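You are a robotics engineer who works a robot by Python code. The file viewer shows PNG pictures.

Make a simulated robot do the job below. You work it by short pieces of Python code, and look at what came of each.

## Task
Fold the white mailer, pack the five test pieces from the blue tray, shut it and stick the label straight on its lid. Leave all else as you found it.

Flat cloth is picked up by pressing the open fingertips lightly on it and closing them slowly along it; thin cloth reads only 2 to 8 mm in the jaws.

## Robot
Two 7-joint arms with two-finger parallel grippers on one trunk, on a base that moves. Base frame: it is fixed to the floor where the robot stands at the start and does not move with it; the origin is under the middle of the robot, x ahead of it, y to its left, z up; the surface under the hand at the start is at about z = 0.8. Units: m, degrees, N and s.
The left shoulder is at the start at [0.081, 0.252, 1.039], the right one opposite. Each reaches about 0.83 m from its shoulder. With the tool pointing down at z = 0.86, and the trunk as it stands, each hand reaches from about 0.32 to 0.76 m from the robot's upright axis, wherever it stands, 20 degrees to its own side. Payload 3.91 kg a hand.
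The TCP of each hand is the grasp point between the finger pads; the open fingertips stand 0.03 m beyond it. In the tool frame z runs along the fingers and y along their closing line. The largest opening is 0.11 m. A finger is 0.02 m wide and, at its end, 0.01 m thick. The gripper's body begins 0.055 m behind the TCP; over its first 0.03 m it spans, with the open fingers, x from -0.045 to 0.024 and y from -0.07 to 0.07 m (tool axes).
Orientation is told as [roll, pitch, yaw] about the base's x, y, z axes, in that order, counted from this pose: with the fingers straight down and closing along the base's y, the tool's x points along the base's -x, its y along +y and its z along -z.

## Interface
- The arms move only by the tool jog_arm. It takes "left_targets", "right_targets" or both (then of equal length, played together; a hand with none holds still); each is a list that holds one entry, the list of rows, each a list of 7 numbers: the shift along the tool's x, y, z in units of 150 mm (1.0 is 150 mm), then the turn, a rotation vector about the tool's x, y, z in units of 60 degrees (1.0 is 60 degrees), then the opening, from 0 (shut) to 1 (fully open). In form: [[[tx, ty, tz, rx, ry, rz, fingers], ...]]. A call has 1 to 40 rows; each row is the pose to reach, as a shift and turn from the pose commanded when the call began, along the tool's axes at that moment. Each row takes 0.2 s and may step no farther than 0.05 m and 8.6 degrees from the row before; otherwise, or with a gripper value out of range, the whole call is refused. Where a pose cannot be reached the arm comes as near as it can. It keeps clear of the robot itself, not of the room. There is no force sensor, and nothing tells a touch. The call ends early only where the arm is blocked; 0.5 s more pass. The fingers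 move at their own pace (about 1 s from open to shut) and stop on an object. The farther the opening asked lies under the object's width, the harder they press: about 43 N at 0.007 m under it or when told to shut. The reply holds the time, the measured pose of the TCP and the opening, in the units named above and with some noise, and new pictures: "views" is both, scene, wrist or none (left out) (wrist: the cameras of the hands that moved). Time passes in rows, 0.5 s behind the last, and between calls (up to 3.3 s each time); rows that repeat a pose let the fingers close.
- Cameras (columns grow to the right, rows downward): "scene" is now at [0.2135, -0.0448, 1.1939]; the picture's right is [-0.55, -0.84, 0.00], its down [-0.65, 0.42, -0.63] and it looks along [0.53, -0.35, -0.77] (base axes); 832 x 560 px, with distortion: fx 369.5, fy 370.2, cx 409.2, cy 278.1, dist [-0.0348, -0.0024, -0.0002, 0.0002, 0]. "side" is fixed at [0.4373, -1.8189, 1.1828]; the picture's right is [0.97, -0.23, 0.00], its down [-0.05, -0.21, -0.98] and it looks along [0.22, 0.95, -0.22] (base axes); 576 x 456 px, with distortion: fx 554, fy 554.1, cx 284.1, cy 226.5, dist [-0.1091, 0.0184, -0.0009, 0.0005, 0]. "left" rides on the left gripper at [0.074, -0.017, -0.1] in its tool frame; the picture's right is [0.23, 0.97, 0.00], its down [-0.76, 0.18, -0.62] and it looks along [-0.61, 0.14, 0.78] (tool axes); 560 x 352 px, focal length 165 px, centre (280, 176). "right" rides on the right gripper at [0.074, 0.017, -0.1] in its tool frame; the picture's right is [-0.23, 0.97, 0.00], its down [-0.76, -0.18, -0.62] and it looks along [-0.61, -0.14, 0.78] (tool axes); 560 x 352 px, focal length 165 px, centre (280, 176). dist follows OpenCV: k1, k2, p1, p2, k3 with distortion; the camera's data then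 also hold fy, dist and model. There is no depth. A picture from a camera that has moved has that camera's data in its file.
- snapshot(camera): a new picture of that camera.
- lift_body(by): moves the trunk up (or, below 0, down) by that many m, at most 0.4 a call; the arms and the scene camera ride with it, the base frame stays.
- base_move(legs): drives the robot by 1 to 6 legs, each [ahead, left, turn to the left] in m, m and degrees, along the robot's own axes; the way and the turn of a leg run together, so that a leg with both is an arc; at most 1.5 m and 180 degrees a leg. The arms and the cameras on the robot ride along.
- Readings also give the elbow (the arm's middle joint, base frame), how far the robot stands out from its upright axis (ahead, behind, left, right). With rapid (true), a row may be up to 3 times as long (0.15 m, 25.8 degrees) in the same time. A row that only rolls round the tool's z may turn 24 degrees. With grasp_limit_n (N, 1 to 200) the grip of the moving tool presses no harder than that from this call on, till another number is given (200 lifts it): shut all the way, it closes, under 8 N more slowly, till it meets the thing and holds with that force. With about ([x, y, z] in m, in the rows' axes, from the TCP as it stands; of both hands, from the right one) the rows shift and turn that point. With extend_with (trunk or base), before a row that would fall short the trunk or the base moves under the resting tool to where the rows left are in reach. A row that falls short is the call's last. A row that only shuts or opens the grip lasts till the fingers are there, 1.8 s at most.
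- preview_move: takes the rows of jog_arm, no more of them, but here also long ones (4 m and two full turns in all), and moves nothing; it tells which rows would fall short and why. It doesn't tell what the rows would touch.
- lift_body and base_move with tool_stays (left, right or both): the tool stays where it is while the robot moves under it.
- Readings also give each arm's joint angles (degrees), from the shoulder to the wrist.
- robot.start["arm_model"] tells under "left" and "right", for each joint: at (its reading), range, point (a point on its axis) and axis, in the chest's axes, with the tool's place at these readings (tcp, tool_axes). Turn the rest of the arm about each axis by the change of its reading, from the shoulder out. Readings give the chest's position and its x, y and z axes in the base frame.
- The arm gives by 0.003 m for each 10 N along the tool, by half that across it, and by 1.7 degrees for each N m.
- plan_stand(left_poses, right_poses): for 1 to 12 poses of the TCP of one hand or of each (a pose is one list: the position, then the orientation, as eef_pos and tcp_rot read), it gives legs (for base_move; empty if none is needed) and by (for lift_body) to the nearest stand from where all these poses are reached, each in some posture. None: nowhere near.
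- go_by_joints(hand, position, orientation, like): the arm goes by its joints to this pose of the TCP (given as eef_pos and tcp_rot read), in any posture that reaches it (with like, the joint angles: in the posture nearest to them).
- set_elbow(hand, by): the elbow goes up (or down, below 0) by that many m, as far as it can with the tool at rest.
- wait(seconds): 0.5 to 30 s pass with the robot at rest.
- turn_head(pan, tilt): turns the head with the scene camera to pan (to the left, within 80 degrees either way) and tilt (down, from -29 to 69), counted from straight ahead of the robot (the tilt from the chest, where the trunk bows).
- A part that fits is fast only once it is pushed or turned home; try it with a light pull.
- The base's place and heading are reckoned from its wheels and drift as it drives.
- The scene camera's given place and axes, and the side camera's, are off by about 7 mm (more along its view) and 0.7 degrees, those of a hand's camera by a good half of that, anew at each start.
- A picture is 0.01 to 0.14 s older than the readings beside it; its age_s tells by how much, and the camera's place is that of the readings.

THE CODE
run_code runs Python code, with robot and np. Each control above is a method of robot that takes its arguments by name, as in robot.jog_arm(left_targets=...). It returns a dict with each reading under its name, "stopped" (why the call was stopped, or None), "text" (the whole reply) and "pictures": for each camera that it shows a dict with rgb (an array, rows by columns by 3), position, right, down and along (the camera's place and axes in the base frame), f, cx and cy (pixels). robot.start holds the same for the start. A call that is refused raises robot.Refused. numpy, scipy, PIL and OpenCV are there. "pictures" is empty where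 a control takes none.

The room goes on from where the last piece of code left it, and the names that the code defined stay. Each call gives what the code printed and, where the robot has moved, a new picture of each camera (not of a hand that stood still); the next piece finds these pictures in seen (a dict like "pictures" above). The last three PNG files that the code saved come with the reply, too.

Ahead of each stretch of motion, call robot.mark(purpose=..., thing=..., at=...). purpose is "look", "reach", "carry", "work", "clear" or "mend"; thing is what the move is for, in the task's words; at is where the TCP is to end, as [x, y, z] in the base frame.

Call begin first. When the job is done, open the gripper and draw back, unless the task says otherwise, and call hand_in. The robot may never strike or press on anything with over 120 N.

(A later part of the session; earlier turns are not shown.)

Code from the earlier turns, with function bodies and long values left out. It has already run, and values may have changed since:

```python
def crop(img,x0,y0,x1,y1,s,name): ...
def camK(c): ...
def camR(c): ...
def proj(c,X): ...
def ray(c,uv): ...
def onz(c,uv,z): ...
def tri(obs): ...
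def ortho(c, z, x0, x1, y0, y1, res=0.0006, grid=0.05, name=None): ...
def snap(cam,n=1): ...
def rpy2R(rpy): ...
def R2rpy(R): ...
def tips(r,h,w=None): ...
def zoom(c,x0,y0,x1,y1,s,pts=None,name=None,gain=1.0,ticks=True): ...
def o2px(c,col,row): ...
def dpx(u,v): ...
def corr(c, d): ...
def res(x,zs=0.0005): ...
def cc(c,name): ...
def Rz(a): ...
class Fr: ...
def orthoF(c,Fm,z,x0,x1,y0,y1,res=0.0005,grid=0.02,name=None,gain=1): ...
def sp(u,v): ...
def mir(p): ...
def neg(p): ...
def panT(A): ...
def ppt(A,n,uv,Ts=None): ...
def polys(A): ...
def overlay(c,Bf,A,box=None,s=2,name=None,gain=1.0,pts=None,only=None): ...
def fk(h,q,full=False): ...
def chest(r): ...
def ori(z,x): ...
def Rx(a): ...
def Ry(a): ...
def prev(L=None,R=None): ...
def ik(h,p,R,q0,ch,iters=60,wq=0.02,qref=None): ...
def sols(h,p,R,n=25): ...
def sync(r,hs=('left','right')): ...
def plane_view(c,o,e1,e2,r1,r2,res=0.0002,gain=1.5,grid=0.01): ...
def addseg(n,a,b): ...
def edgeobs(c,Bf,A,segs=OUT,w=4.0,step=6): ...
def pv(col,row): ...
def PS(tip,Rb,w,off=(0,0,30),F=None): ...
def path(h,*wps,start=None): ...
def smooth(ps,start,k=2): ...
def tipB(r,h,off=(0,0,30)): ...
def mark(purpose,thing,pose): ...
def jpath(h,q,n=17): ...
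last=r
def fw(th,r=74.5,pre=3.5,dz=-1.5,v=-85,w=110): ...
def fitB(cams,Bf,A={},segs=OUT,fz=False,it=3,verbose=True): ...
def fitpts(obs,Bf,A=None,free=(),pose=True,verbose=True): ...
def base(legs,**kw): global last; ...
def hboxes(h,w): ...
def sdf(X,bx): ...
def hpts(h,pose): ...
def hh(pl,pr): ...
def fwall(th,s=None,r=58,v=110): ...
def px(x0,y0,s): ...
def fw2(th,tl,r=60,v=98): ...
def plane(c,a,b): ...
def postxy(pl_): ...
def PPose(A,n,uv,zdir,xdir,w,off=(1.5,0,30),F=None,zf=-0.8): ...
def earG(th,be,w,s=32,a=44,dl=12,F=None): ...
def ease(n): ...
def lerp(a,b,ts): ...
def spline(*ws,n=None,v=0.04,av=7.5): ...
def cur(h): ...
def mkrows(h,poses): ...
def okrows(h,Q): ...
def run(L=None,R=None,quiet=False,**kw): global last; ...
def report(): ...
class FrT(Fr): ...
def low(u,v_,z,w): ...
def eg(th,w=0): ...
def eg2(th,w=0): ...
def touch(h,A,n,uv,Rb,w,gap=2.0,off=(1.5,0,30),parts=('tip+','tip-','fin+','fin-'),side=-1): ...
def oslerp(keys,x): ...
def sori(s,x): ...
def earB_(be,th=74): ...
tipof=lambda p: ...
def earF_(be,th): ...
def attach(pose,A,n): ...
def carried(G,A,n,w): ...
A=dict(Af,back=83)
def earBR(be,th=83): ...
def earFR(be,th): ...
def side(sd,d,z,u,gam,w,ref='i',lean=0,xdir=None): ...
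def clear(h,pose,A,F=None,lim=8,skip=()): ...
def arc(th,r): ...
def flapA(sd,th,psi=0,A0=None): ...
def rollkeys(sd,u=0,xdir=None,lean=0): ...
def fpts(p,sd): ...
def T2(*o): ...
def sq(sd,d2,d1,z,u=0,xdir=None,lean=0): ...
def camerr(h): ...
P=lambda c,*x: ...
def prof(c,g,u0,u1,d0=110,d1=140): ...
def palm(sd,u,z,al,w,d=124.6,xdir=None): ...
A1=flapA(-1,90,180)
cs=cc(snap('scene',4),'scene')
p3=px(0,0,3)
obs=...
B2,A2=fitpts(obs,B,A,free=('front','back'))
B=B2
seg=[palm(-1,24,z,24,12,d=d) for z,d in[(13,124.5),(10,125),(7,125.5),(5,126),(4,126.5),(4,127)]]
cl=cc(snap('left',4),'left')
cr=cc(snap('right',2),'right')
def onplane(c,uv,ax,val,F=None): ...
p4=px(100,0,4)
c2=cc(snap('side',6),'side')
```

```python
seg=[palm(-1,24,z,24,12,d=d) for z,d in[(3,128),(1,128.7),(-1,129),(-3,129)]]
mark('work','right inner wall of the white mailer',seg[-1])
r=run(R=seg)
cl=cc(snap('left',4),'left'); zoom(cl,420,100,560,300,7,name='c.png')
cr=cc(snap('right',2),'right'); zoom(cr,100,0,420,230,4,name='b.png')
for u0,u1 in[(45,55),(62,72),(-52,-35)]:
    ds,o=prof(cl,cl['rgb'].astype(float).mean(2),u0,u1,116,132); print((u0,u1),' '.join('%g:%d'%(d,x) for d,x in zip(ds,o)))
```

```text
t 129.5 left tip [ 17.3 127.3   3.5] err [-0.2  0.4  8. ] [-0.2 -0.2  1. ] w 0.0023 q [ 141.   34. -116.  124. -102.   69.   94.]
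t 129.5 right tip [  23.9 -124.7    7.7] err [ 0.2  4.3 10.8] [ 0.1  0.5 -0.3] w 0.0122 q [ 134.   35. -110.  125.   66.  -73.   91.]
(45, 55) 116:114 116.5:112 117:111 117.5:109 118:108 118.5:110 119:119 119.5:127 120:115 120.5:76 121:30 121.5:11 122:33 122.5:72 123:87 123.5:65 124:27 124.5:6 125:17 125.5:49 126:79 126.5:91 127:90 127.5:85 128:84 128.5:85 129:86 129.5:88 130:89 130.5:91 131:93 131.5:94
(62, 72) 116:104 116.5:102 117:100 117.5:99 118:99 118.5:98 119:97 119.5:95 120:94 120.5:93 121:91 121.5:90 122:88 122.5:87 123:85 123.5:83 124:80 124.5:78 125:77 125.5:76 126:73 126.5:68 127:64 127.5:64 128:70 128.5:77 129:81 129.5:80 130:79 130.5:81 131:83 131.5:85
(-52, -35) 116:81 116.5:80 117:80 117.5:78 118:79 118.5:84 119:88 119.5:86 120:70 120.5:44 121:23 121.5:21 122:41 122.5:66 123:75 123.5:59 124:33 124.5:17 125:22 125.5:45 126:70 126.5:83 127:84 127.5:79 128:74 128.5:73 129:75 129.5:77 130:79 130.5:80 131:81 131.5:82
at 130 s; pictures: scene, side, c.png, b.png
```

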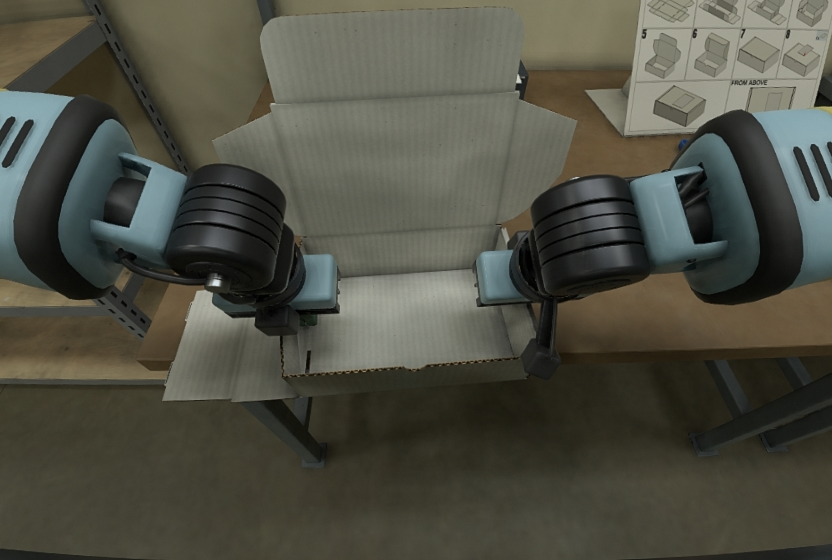

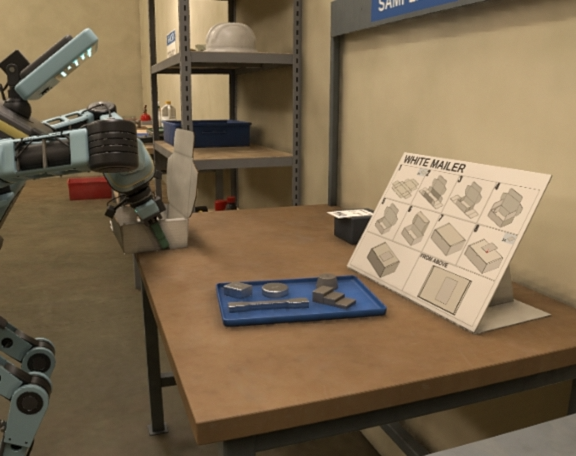

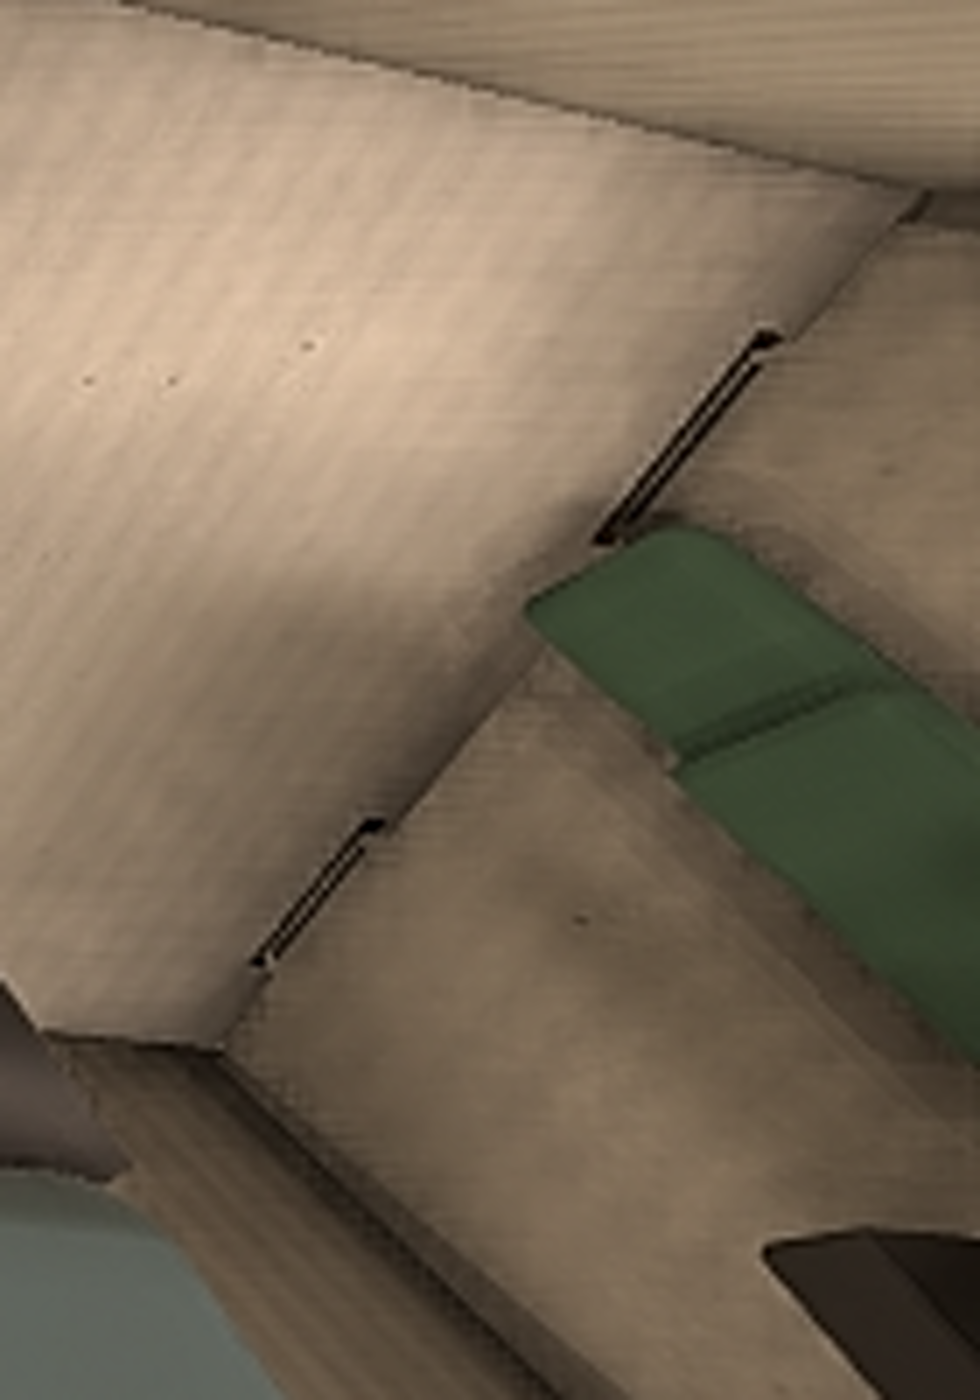

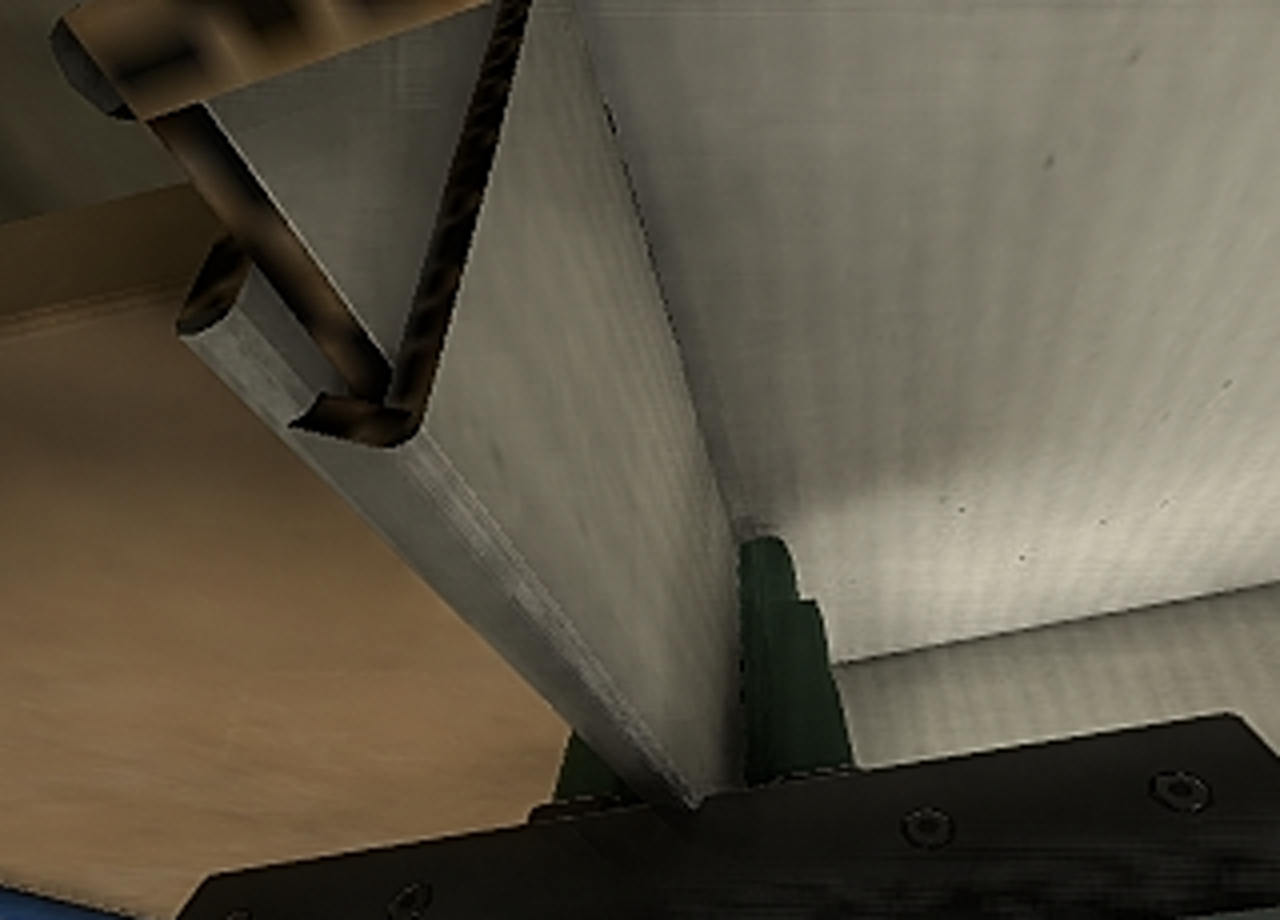

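```python
cl=cc(snap('left',6),'left'); cr=cc(snap('right',4),'right')
p7=px(420,100,7)
for q in[(527,605),(675,523),(680,770)]: print(q,[onplane(cl,p7(*q),1,-d).round(1) for d in(108.6,112,118.6)])
pr=np.array(last['right_eef_pos']); Rr=rpy2R(last['right_tcp_rot'])
pts=np.array([pr+Rr@np.array([x,y,30])/1000 for x in(-8.5,11.5) for y in(6.1,16.1)])
print((B.l(pts)*1000).round(1))
zoom(cl,470,140,560,230,14,pts=pts,name='a.png',gain=1.5)
zoom(cr,230,100,330,230,10,pts=pts,name='b.png',gain=1.8)
zoom(cl,490,230,560,352,10,name='c.png',gain=1.8)
```

```text
(527, 605) [array([  16.6, -108.6,    5.8]), array([  16.1, -112. ,    3.8]), array([  15.1, -118.6,    0.1])]
(675, 523) [array([  33.6, -108.6,   12.9]), array([  33.3, -112. ,   11.1]), array([  32.7, -118.6,    7.5])]
(680, 770) [array([   3.7, -108.6,   30. ]), array([   3. , -112. ,   28.4]), array([   1.7, -118.6,   25.3])]
[[  31.8 -118.6   11.1]
 [  31.8 -108.6   11.1]
 [  13.4 -118.5    3.1]
 [  13.5 -108.5    3.1]]
at 130 s; pictures: a.png, b.png, c.png
```

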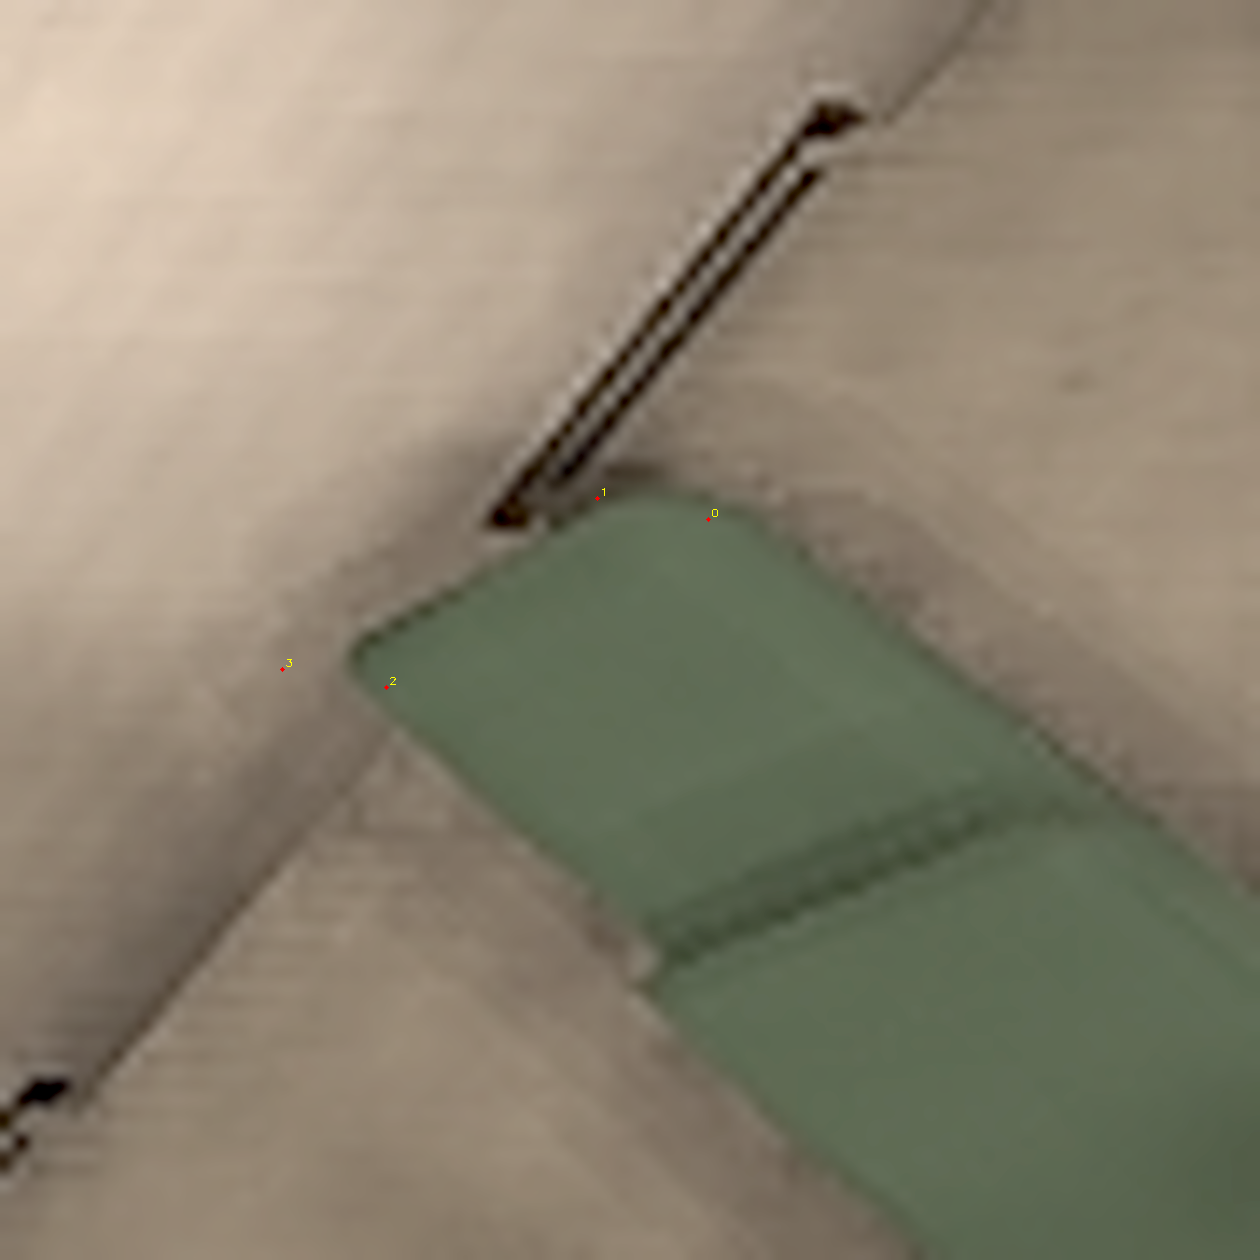

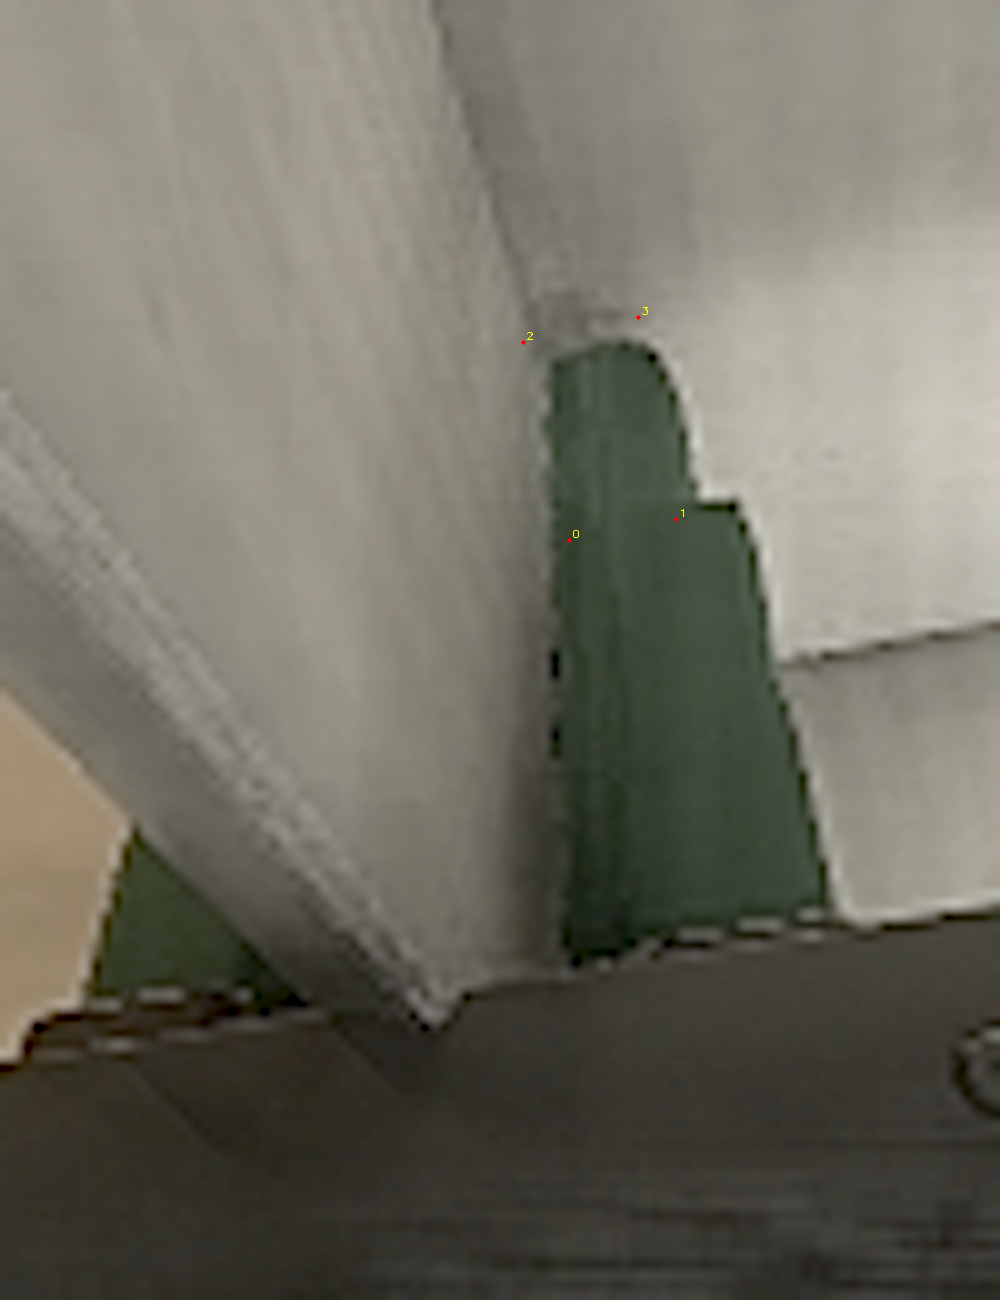

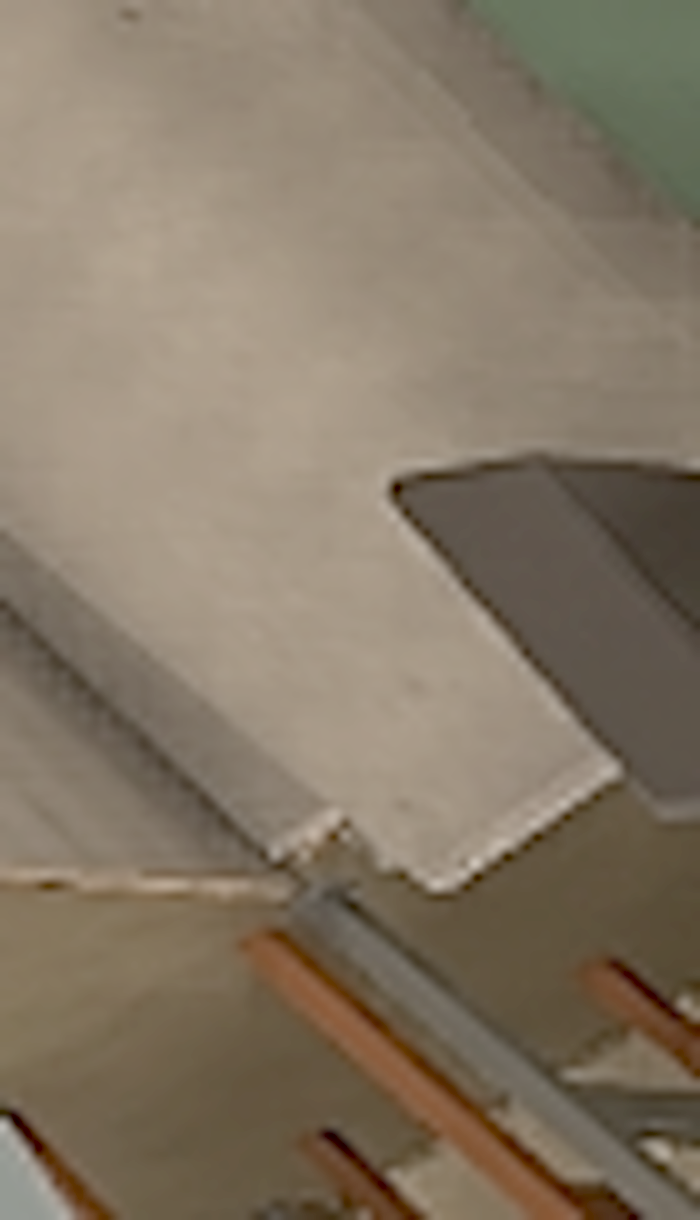

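```python
seg=[palm(-1,24,z,24,12,d=d) for z,d in[(-5,128),(-7.5,127.3),(-10,127)]]
mark('work','right inner wall of the white mailer',seg[-1])
r=run(R=seg)
cl=cc(snap('left',4),'left'); zoom(cl,420,100,560,300,7,name='c.png')
cr=cc(snap('right',2),'right'); zoom(cr,100,0,420,230,4,name='b.png')
for u0,u1 in[(45,55),(62,72),(-52,-35)]:
    ds,o=prof(cl,cl['rgb'].astype(float).mean(2),u0,u1,116,132); print((u0,u1),' '.join('%g:%d'%(d,x) for d,x in zip(ds,o)))
print(camerr('right'))
```

```text
t 130.4 left tip [ 17.3 127.4   3.5] err [-0.2  0.4  8. ] [-0.1 -0.2  1. ] w 0.0023 q [ 141.   34. -116.  124. -102.   69.   94.]
t 130.4 right tip [  23.  -124.3    5.2] err [-0.5  2.5 15.4] [ 0.5  0.9 -0.2] w 0.0123 q [ 134.   35. -110.  124.   66.  -72.   91.]
(45, 55) 116:111 116.5:110 117:108 117.5:106 118:105 118.5:107 119:116 119.5:122 120:109 120.5:73 121:39 121.5:36 122:63 122.5:82 123:67 123.5:30 124:7 124.5:17 125:50 125.5:81 126:94 126.5:92 127:87 127.5:84 128:85 128.5:87 129:88 129.5:90 130:91 130.5:93 131:95 131.5:96
(62, 72) 116:102 116.5:101 117:100 117.5:99 118:98 118.5:97 119:96 119.5:95 120:93 120.5:92 121:90 121.5:89 122:87 122.5:85 123:83 123.5:82 124:80 124.5:79 125:78 125.5:75 126:71 126.5:68 127:68 127.5:71 128:75 128.5:76 129:76 129.5:77 130:80 130.5:82 131:84 131.5:86
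(-52, -35) 116:82 116.5:82 117:81 117.5:80 118:80 118.5:84 119:87 119.5:83 120:68 120.5:47 121:35 121.5:41 122:56 122.5:63 123:51 123.5:29 124:15 124.5:21 125:43 125.5:68 126:82 126.5:84 127:80 127.5:75 128:74 128.5:75 129:76 129.5:78 130:79 130.5:80 131:81 131.5:82
[-0.2  2.  18.3]
at 130 s; pictures: scene, side, c.png, b.png
```

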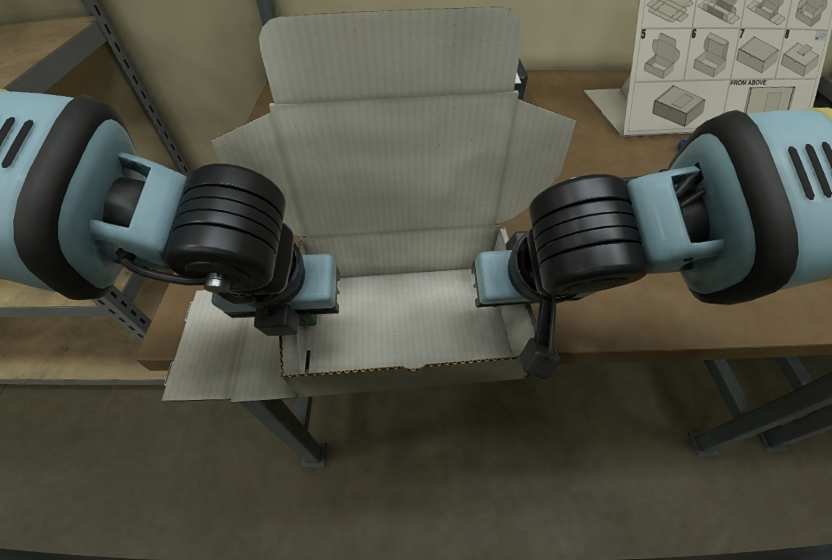

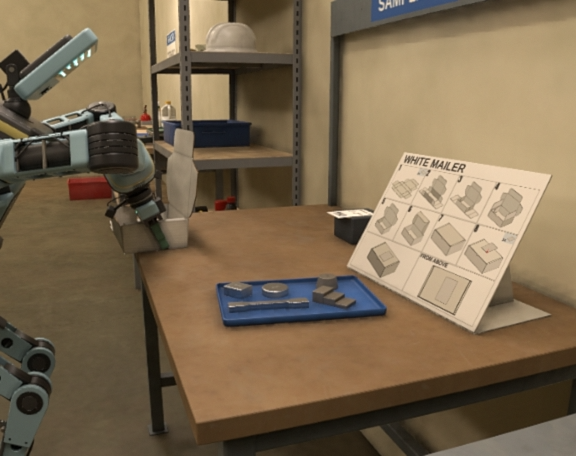

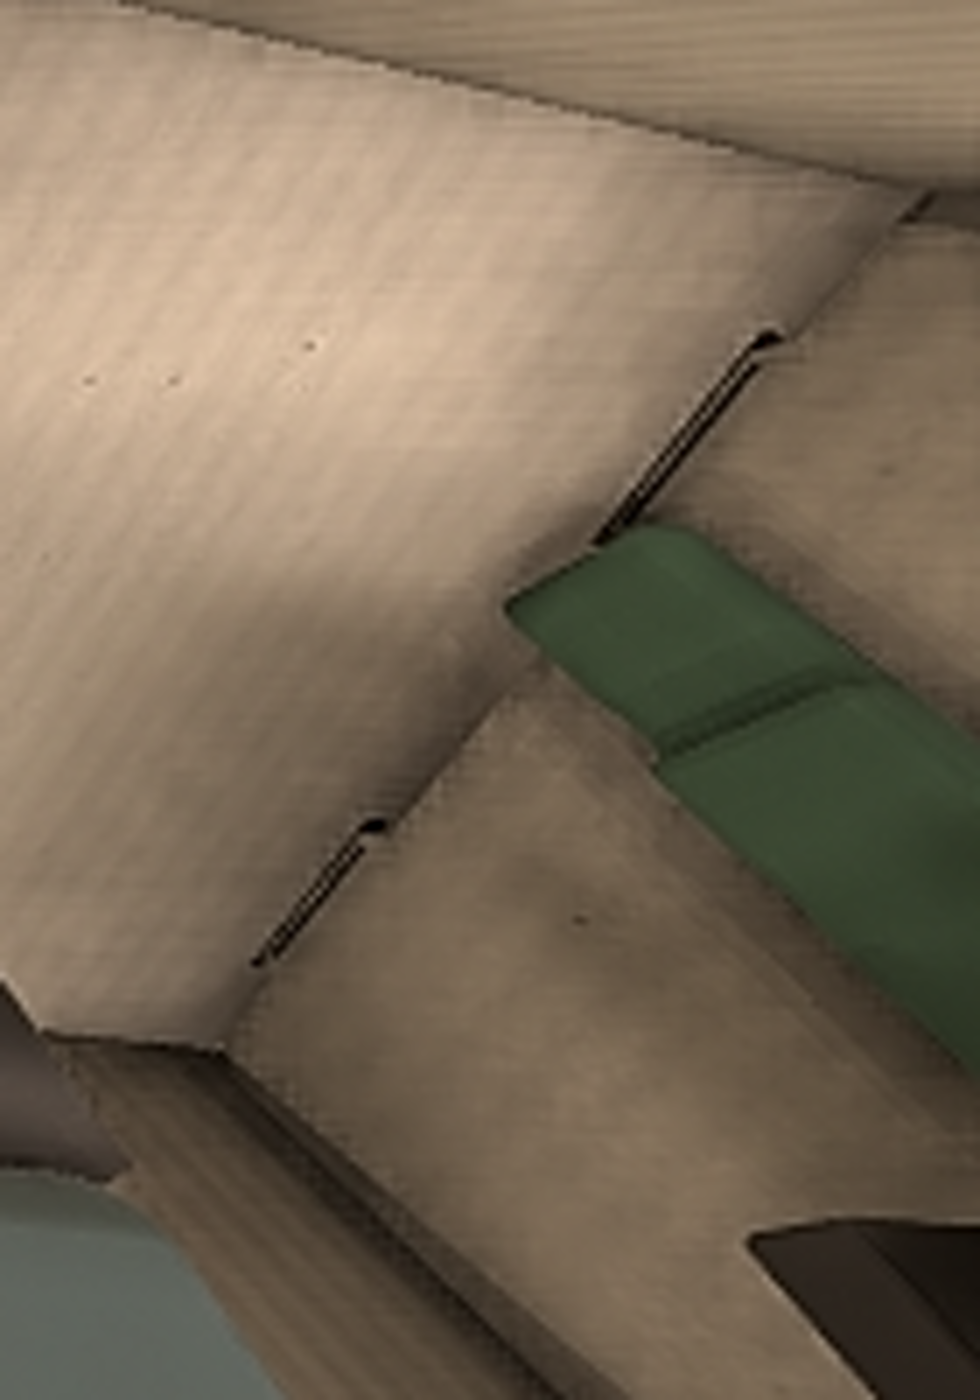

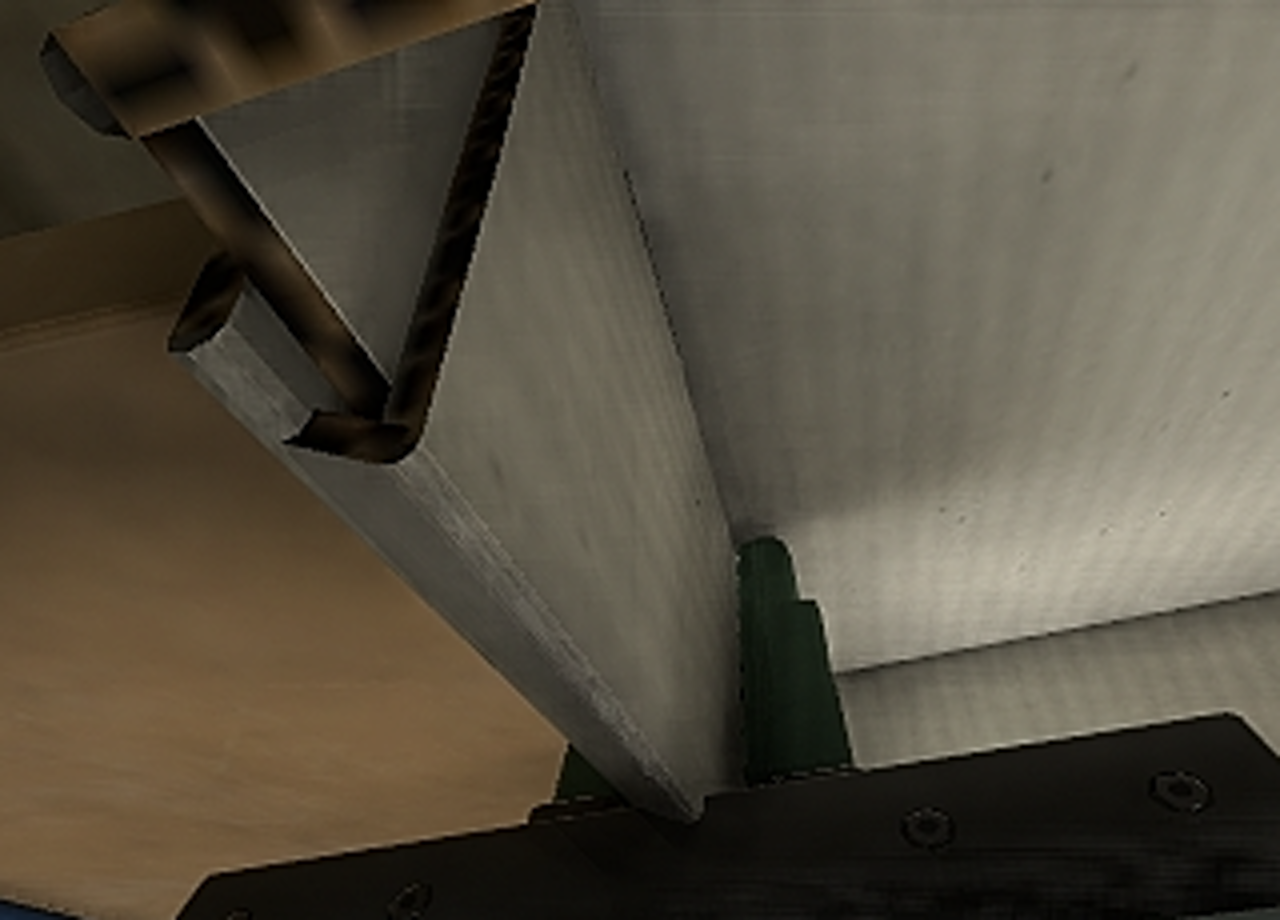

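```python
seg=[palm(-1,24,z,24,w,d=d) for z,d,w in[(0,126.5,12),(10,126,16),(15,126,21)]]
mark('work','right inner wall of the white mailer',seg[-1])
r=run(R=seg)
cl=cc(snap('left',4),'left'); zoom(cl,420,100,560,300,7,name='c.png')
cr=cc(snap('right',2),'right'); zoom(cr,100,0,420,230,4,name='b.png')
for u0,u1 in[(45,55),(62,72),(-52,-35)]:
    ds,o=prof(cl,cl['rgb'].astype(float).mean(2),u0,u1,112,132); print((u0,u1),' '.join('%g:%d'%(d,x) for d,x in zip(ds,o)))
print(camerr('right'))
```

```text
t 131.4 left tip [ 17.3 127.3   3.6] err [-0.2  0.5  8.1] [-0.5 -0.1  0.9] w 0.0023 q [ 141.   34. -116.  125. -102.   69.   94.]
t 131.4 right tip [  23.8 -124.7   14.6] err [-0.1  1.4 -0.3] [-0.2  0.1 -0. ] w 0.0215 q [ 136.   35. -110.  126.   67.  -73.   91.]
(45, 55) 112:128 112.5:127 113:127 113.5:126 114:124 114.5:122 115:120 115.5:118 116:115 116.5:112 117:110 117.5:108 118:106 118.5:105 119:105 119.5:103 120:102 120.5:100 121:98 121.5:96 122:96 122.5:96 123:97 123.5:98 124:103 124.5:103 125:90 125.5:58 126:22 126.5:5 127:21 127.5:58 128:91 128.5:106 129:104 129.5:97 130:94 130.5:94 131:95 131.5:95
(62, 72) 112:119 112.5:119 113:119 113.5:118 114:117 114.5:115 115:113 115.5:111 116:109 116.5:107 117:106 117.5:104 118:101 118.5:98 119:96 119.5:96 120:95 120.5:94 121:92 121.5:92 122:91 122.5:90 123:87 123.5:85 124:82 124.5:80 125:78 125.5:76 126:74 126.5:73 127:73 127.5:74 128:73 128.5:68 129:64 129.5:66 130:75 130.5:85 131:91 131.5:90
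(-52, -35) 112:92 112.5:92 113:91 113.5:90 114:89 114.5:87 115:86 115.5:84 116:82 116.5:80 117:78 117.5:77 118:77 118.5:76 119:76 119.5:75 120:75 120.5:74 121:74 121.5:72 122:71 122.5:71 123:75 123.5:83 124:88 124.5:83 125:64 125.5:37 126:17 126.5:16 127:34 127.5:62 128:84 128.5:93 129:93 129.5:88 130:84 130.5:83 131:84 131.5:85
[-1.9  1.7 -0.2]
at 131 s; pictures: scene, right, side, c.png, b.png
```

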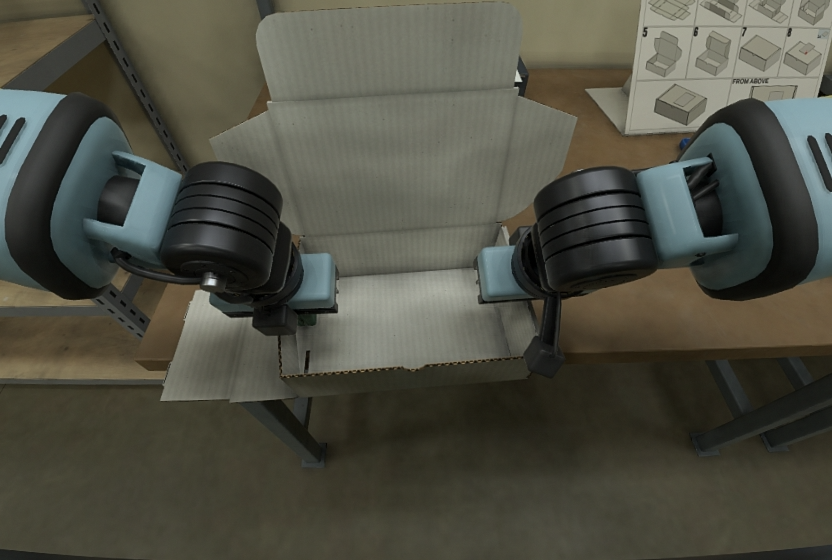

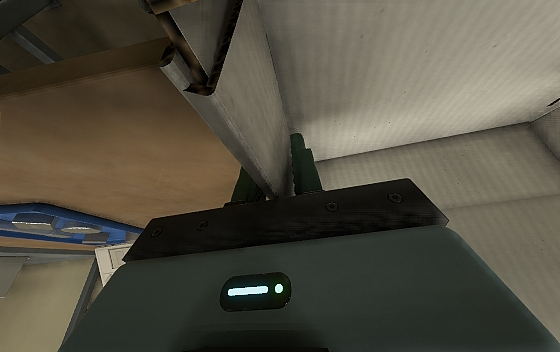

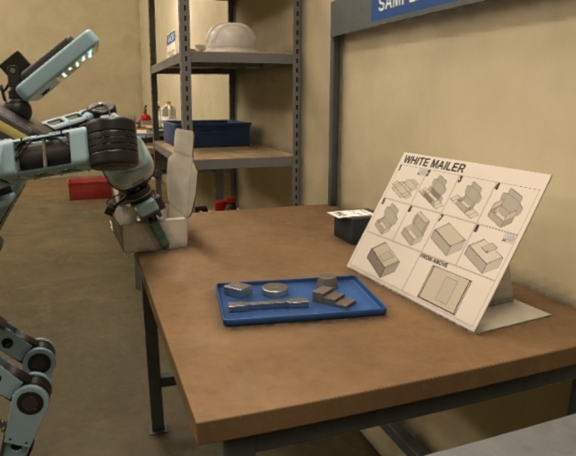

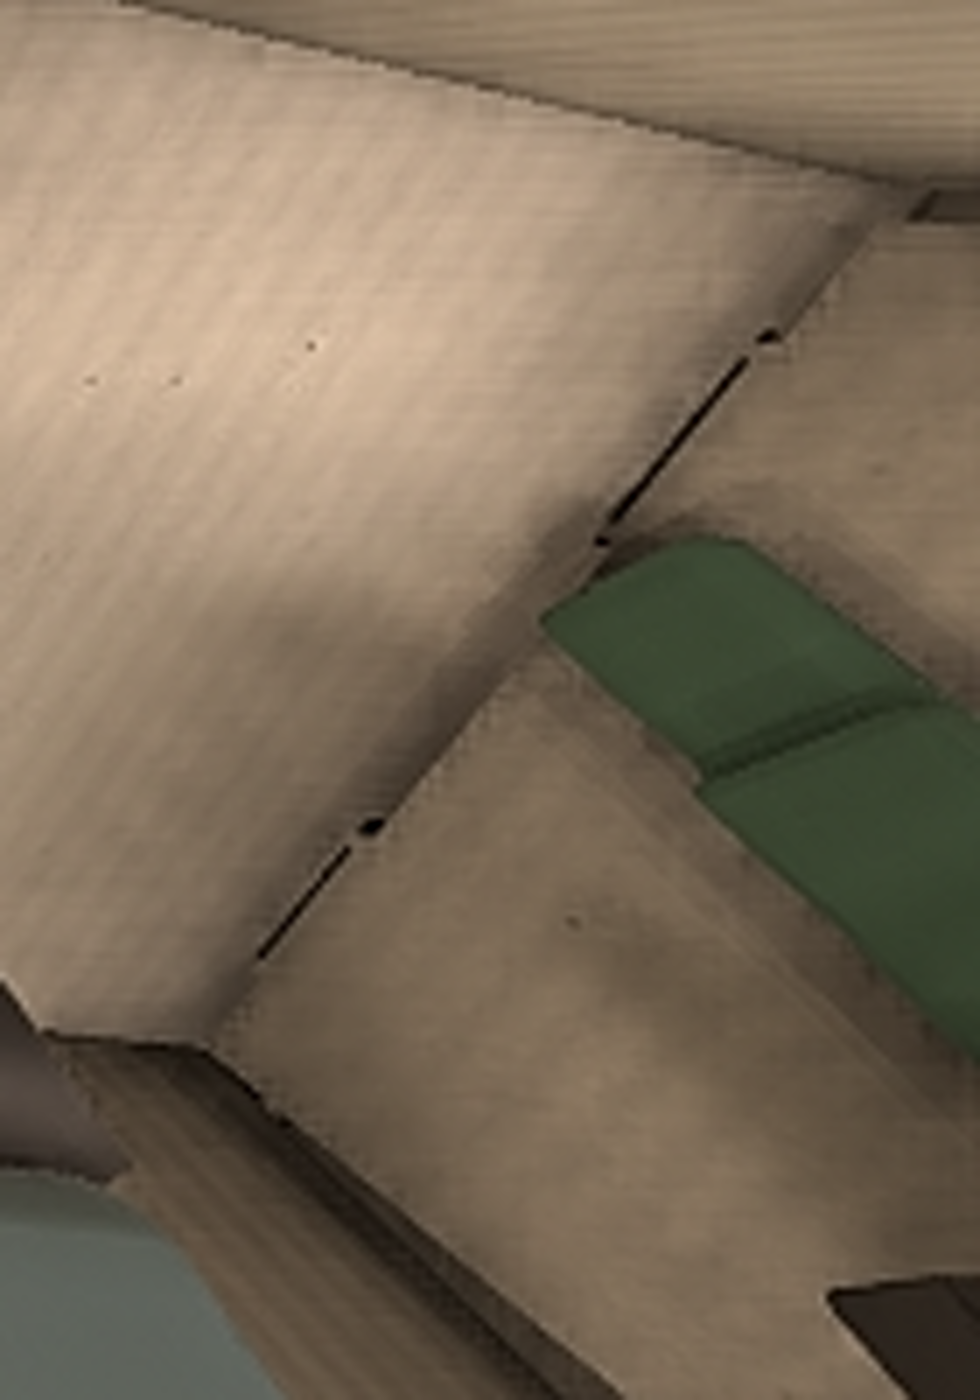

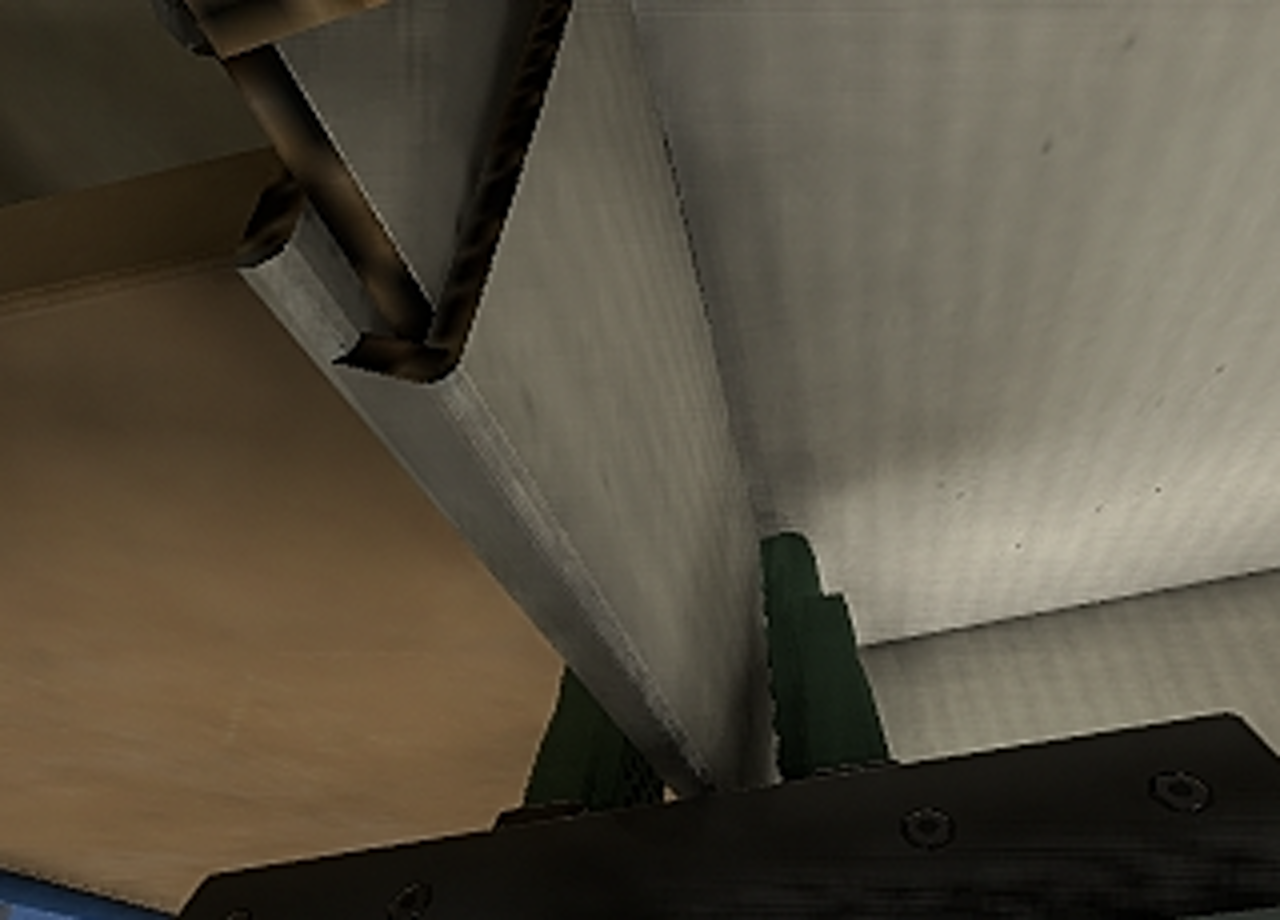

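```python
cs=cc(snap('scene',8),'scene'); cr=cc(snap('right',6),'right'); cl=cc(snap('left',6),'left')
zoom(cs,485,295,545,375,16,name='a.png',gain=1.3)
zoom(cr,200,0,330,150,9,name='b.png',gain=1.6)
for X in[(-75.7,-121,4),(-43,-121,2),(43,-121,2),(75.7,-121,4)]:
    X=np.array(X); print(X,'d-1',(P(cl,*(X+[0,1,0]))-P(cl,*X))*7,'z-1',(P(cl,*(X-[0,0,1]))-P(cl,*X))*7)
```

```text
[ -75.7 -121.     4. ] d-1 [-4.4629 -0.4404] z-1 [-5.2409 -4.2203]
[ -43 -121    2] d-1 [-4.6424 -0.5551] z-1 [-5.9443 -3.8317]
[  43 -121    2] d-1 [-5.2862 -1.0079] z-1 [-8.9847 -2.2641]
[  75.7 -121.     4. ] d-1 [-5.6153 -1.2852] z-1 [-10.9534  -1.2386]
at 131 s; pictures: a.png, b.png
```

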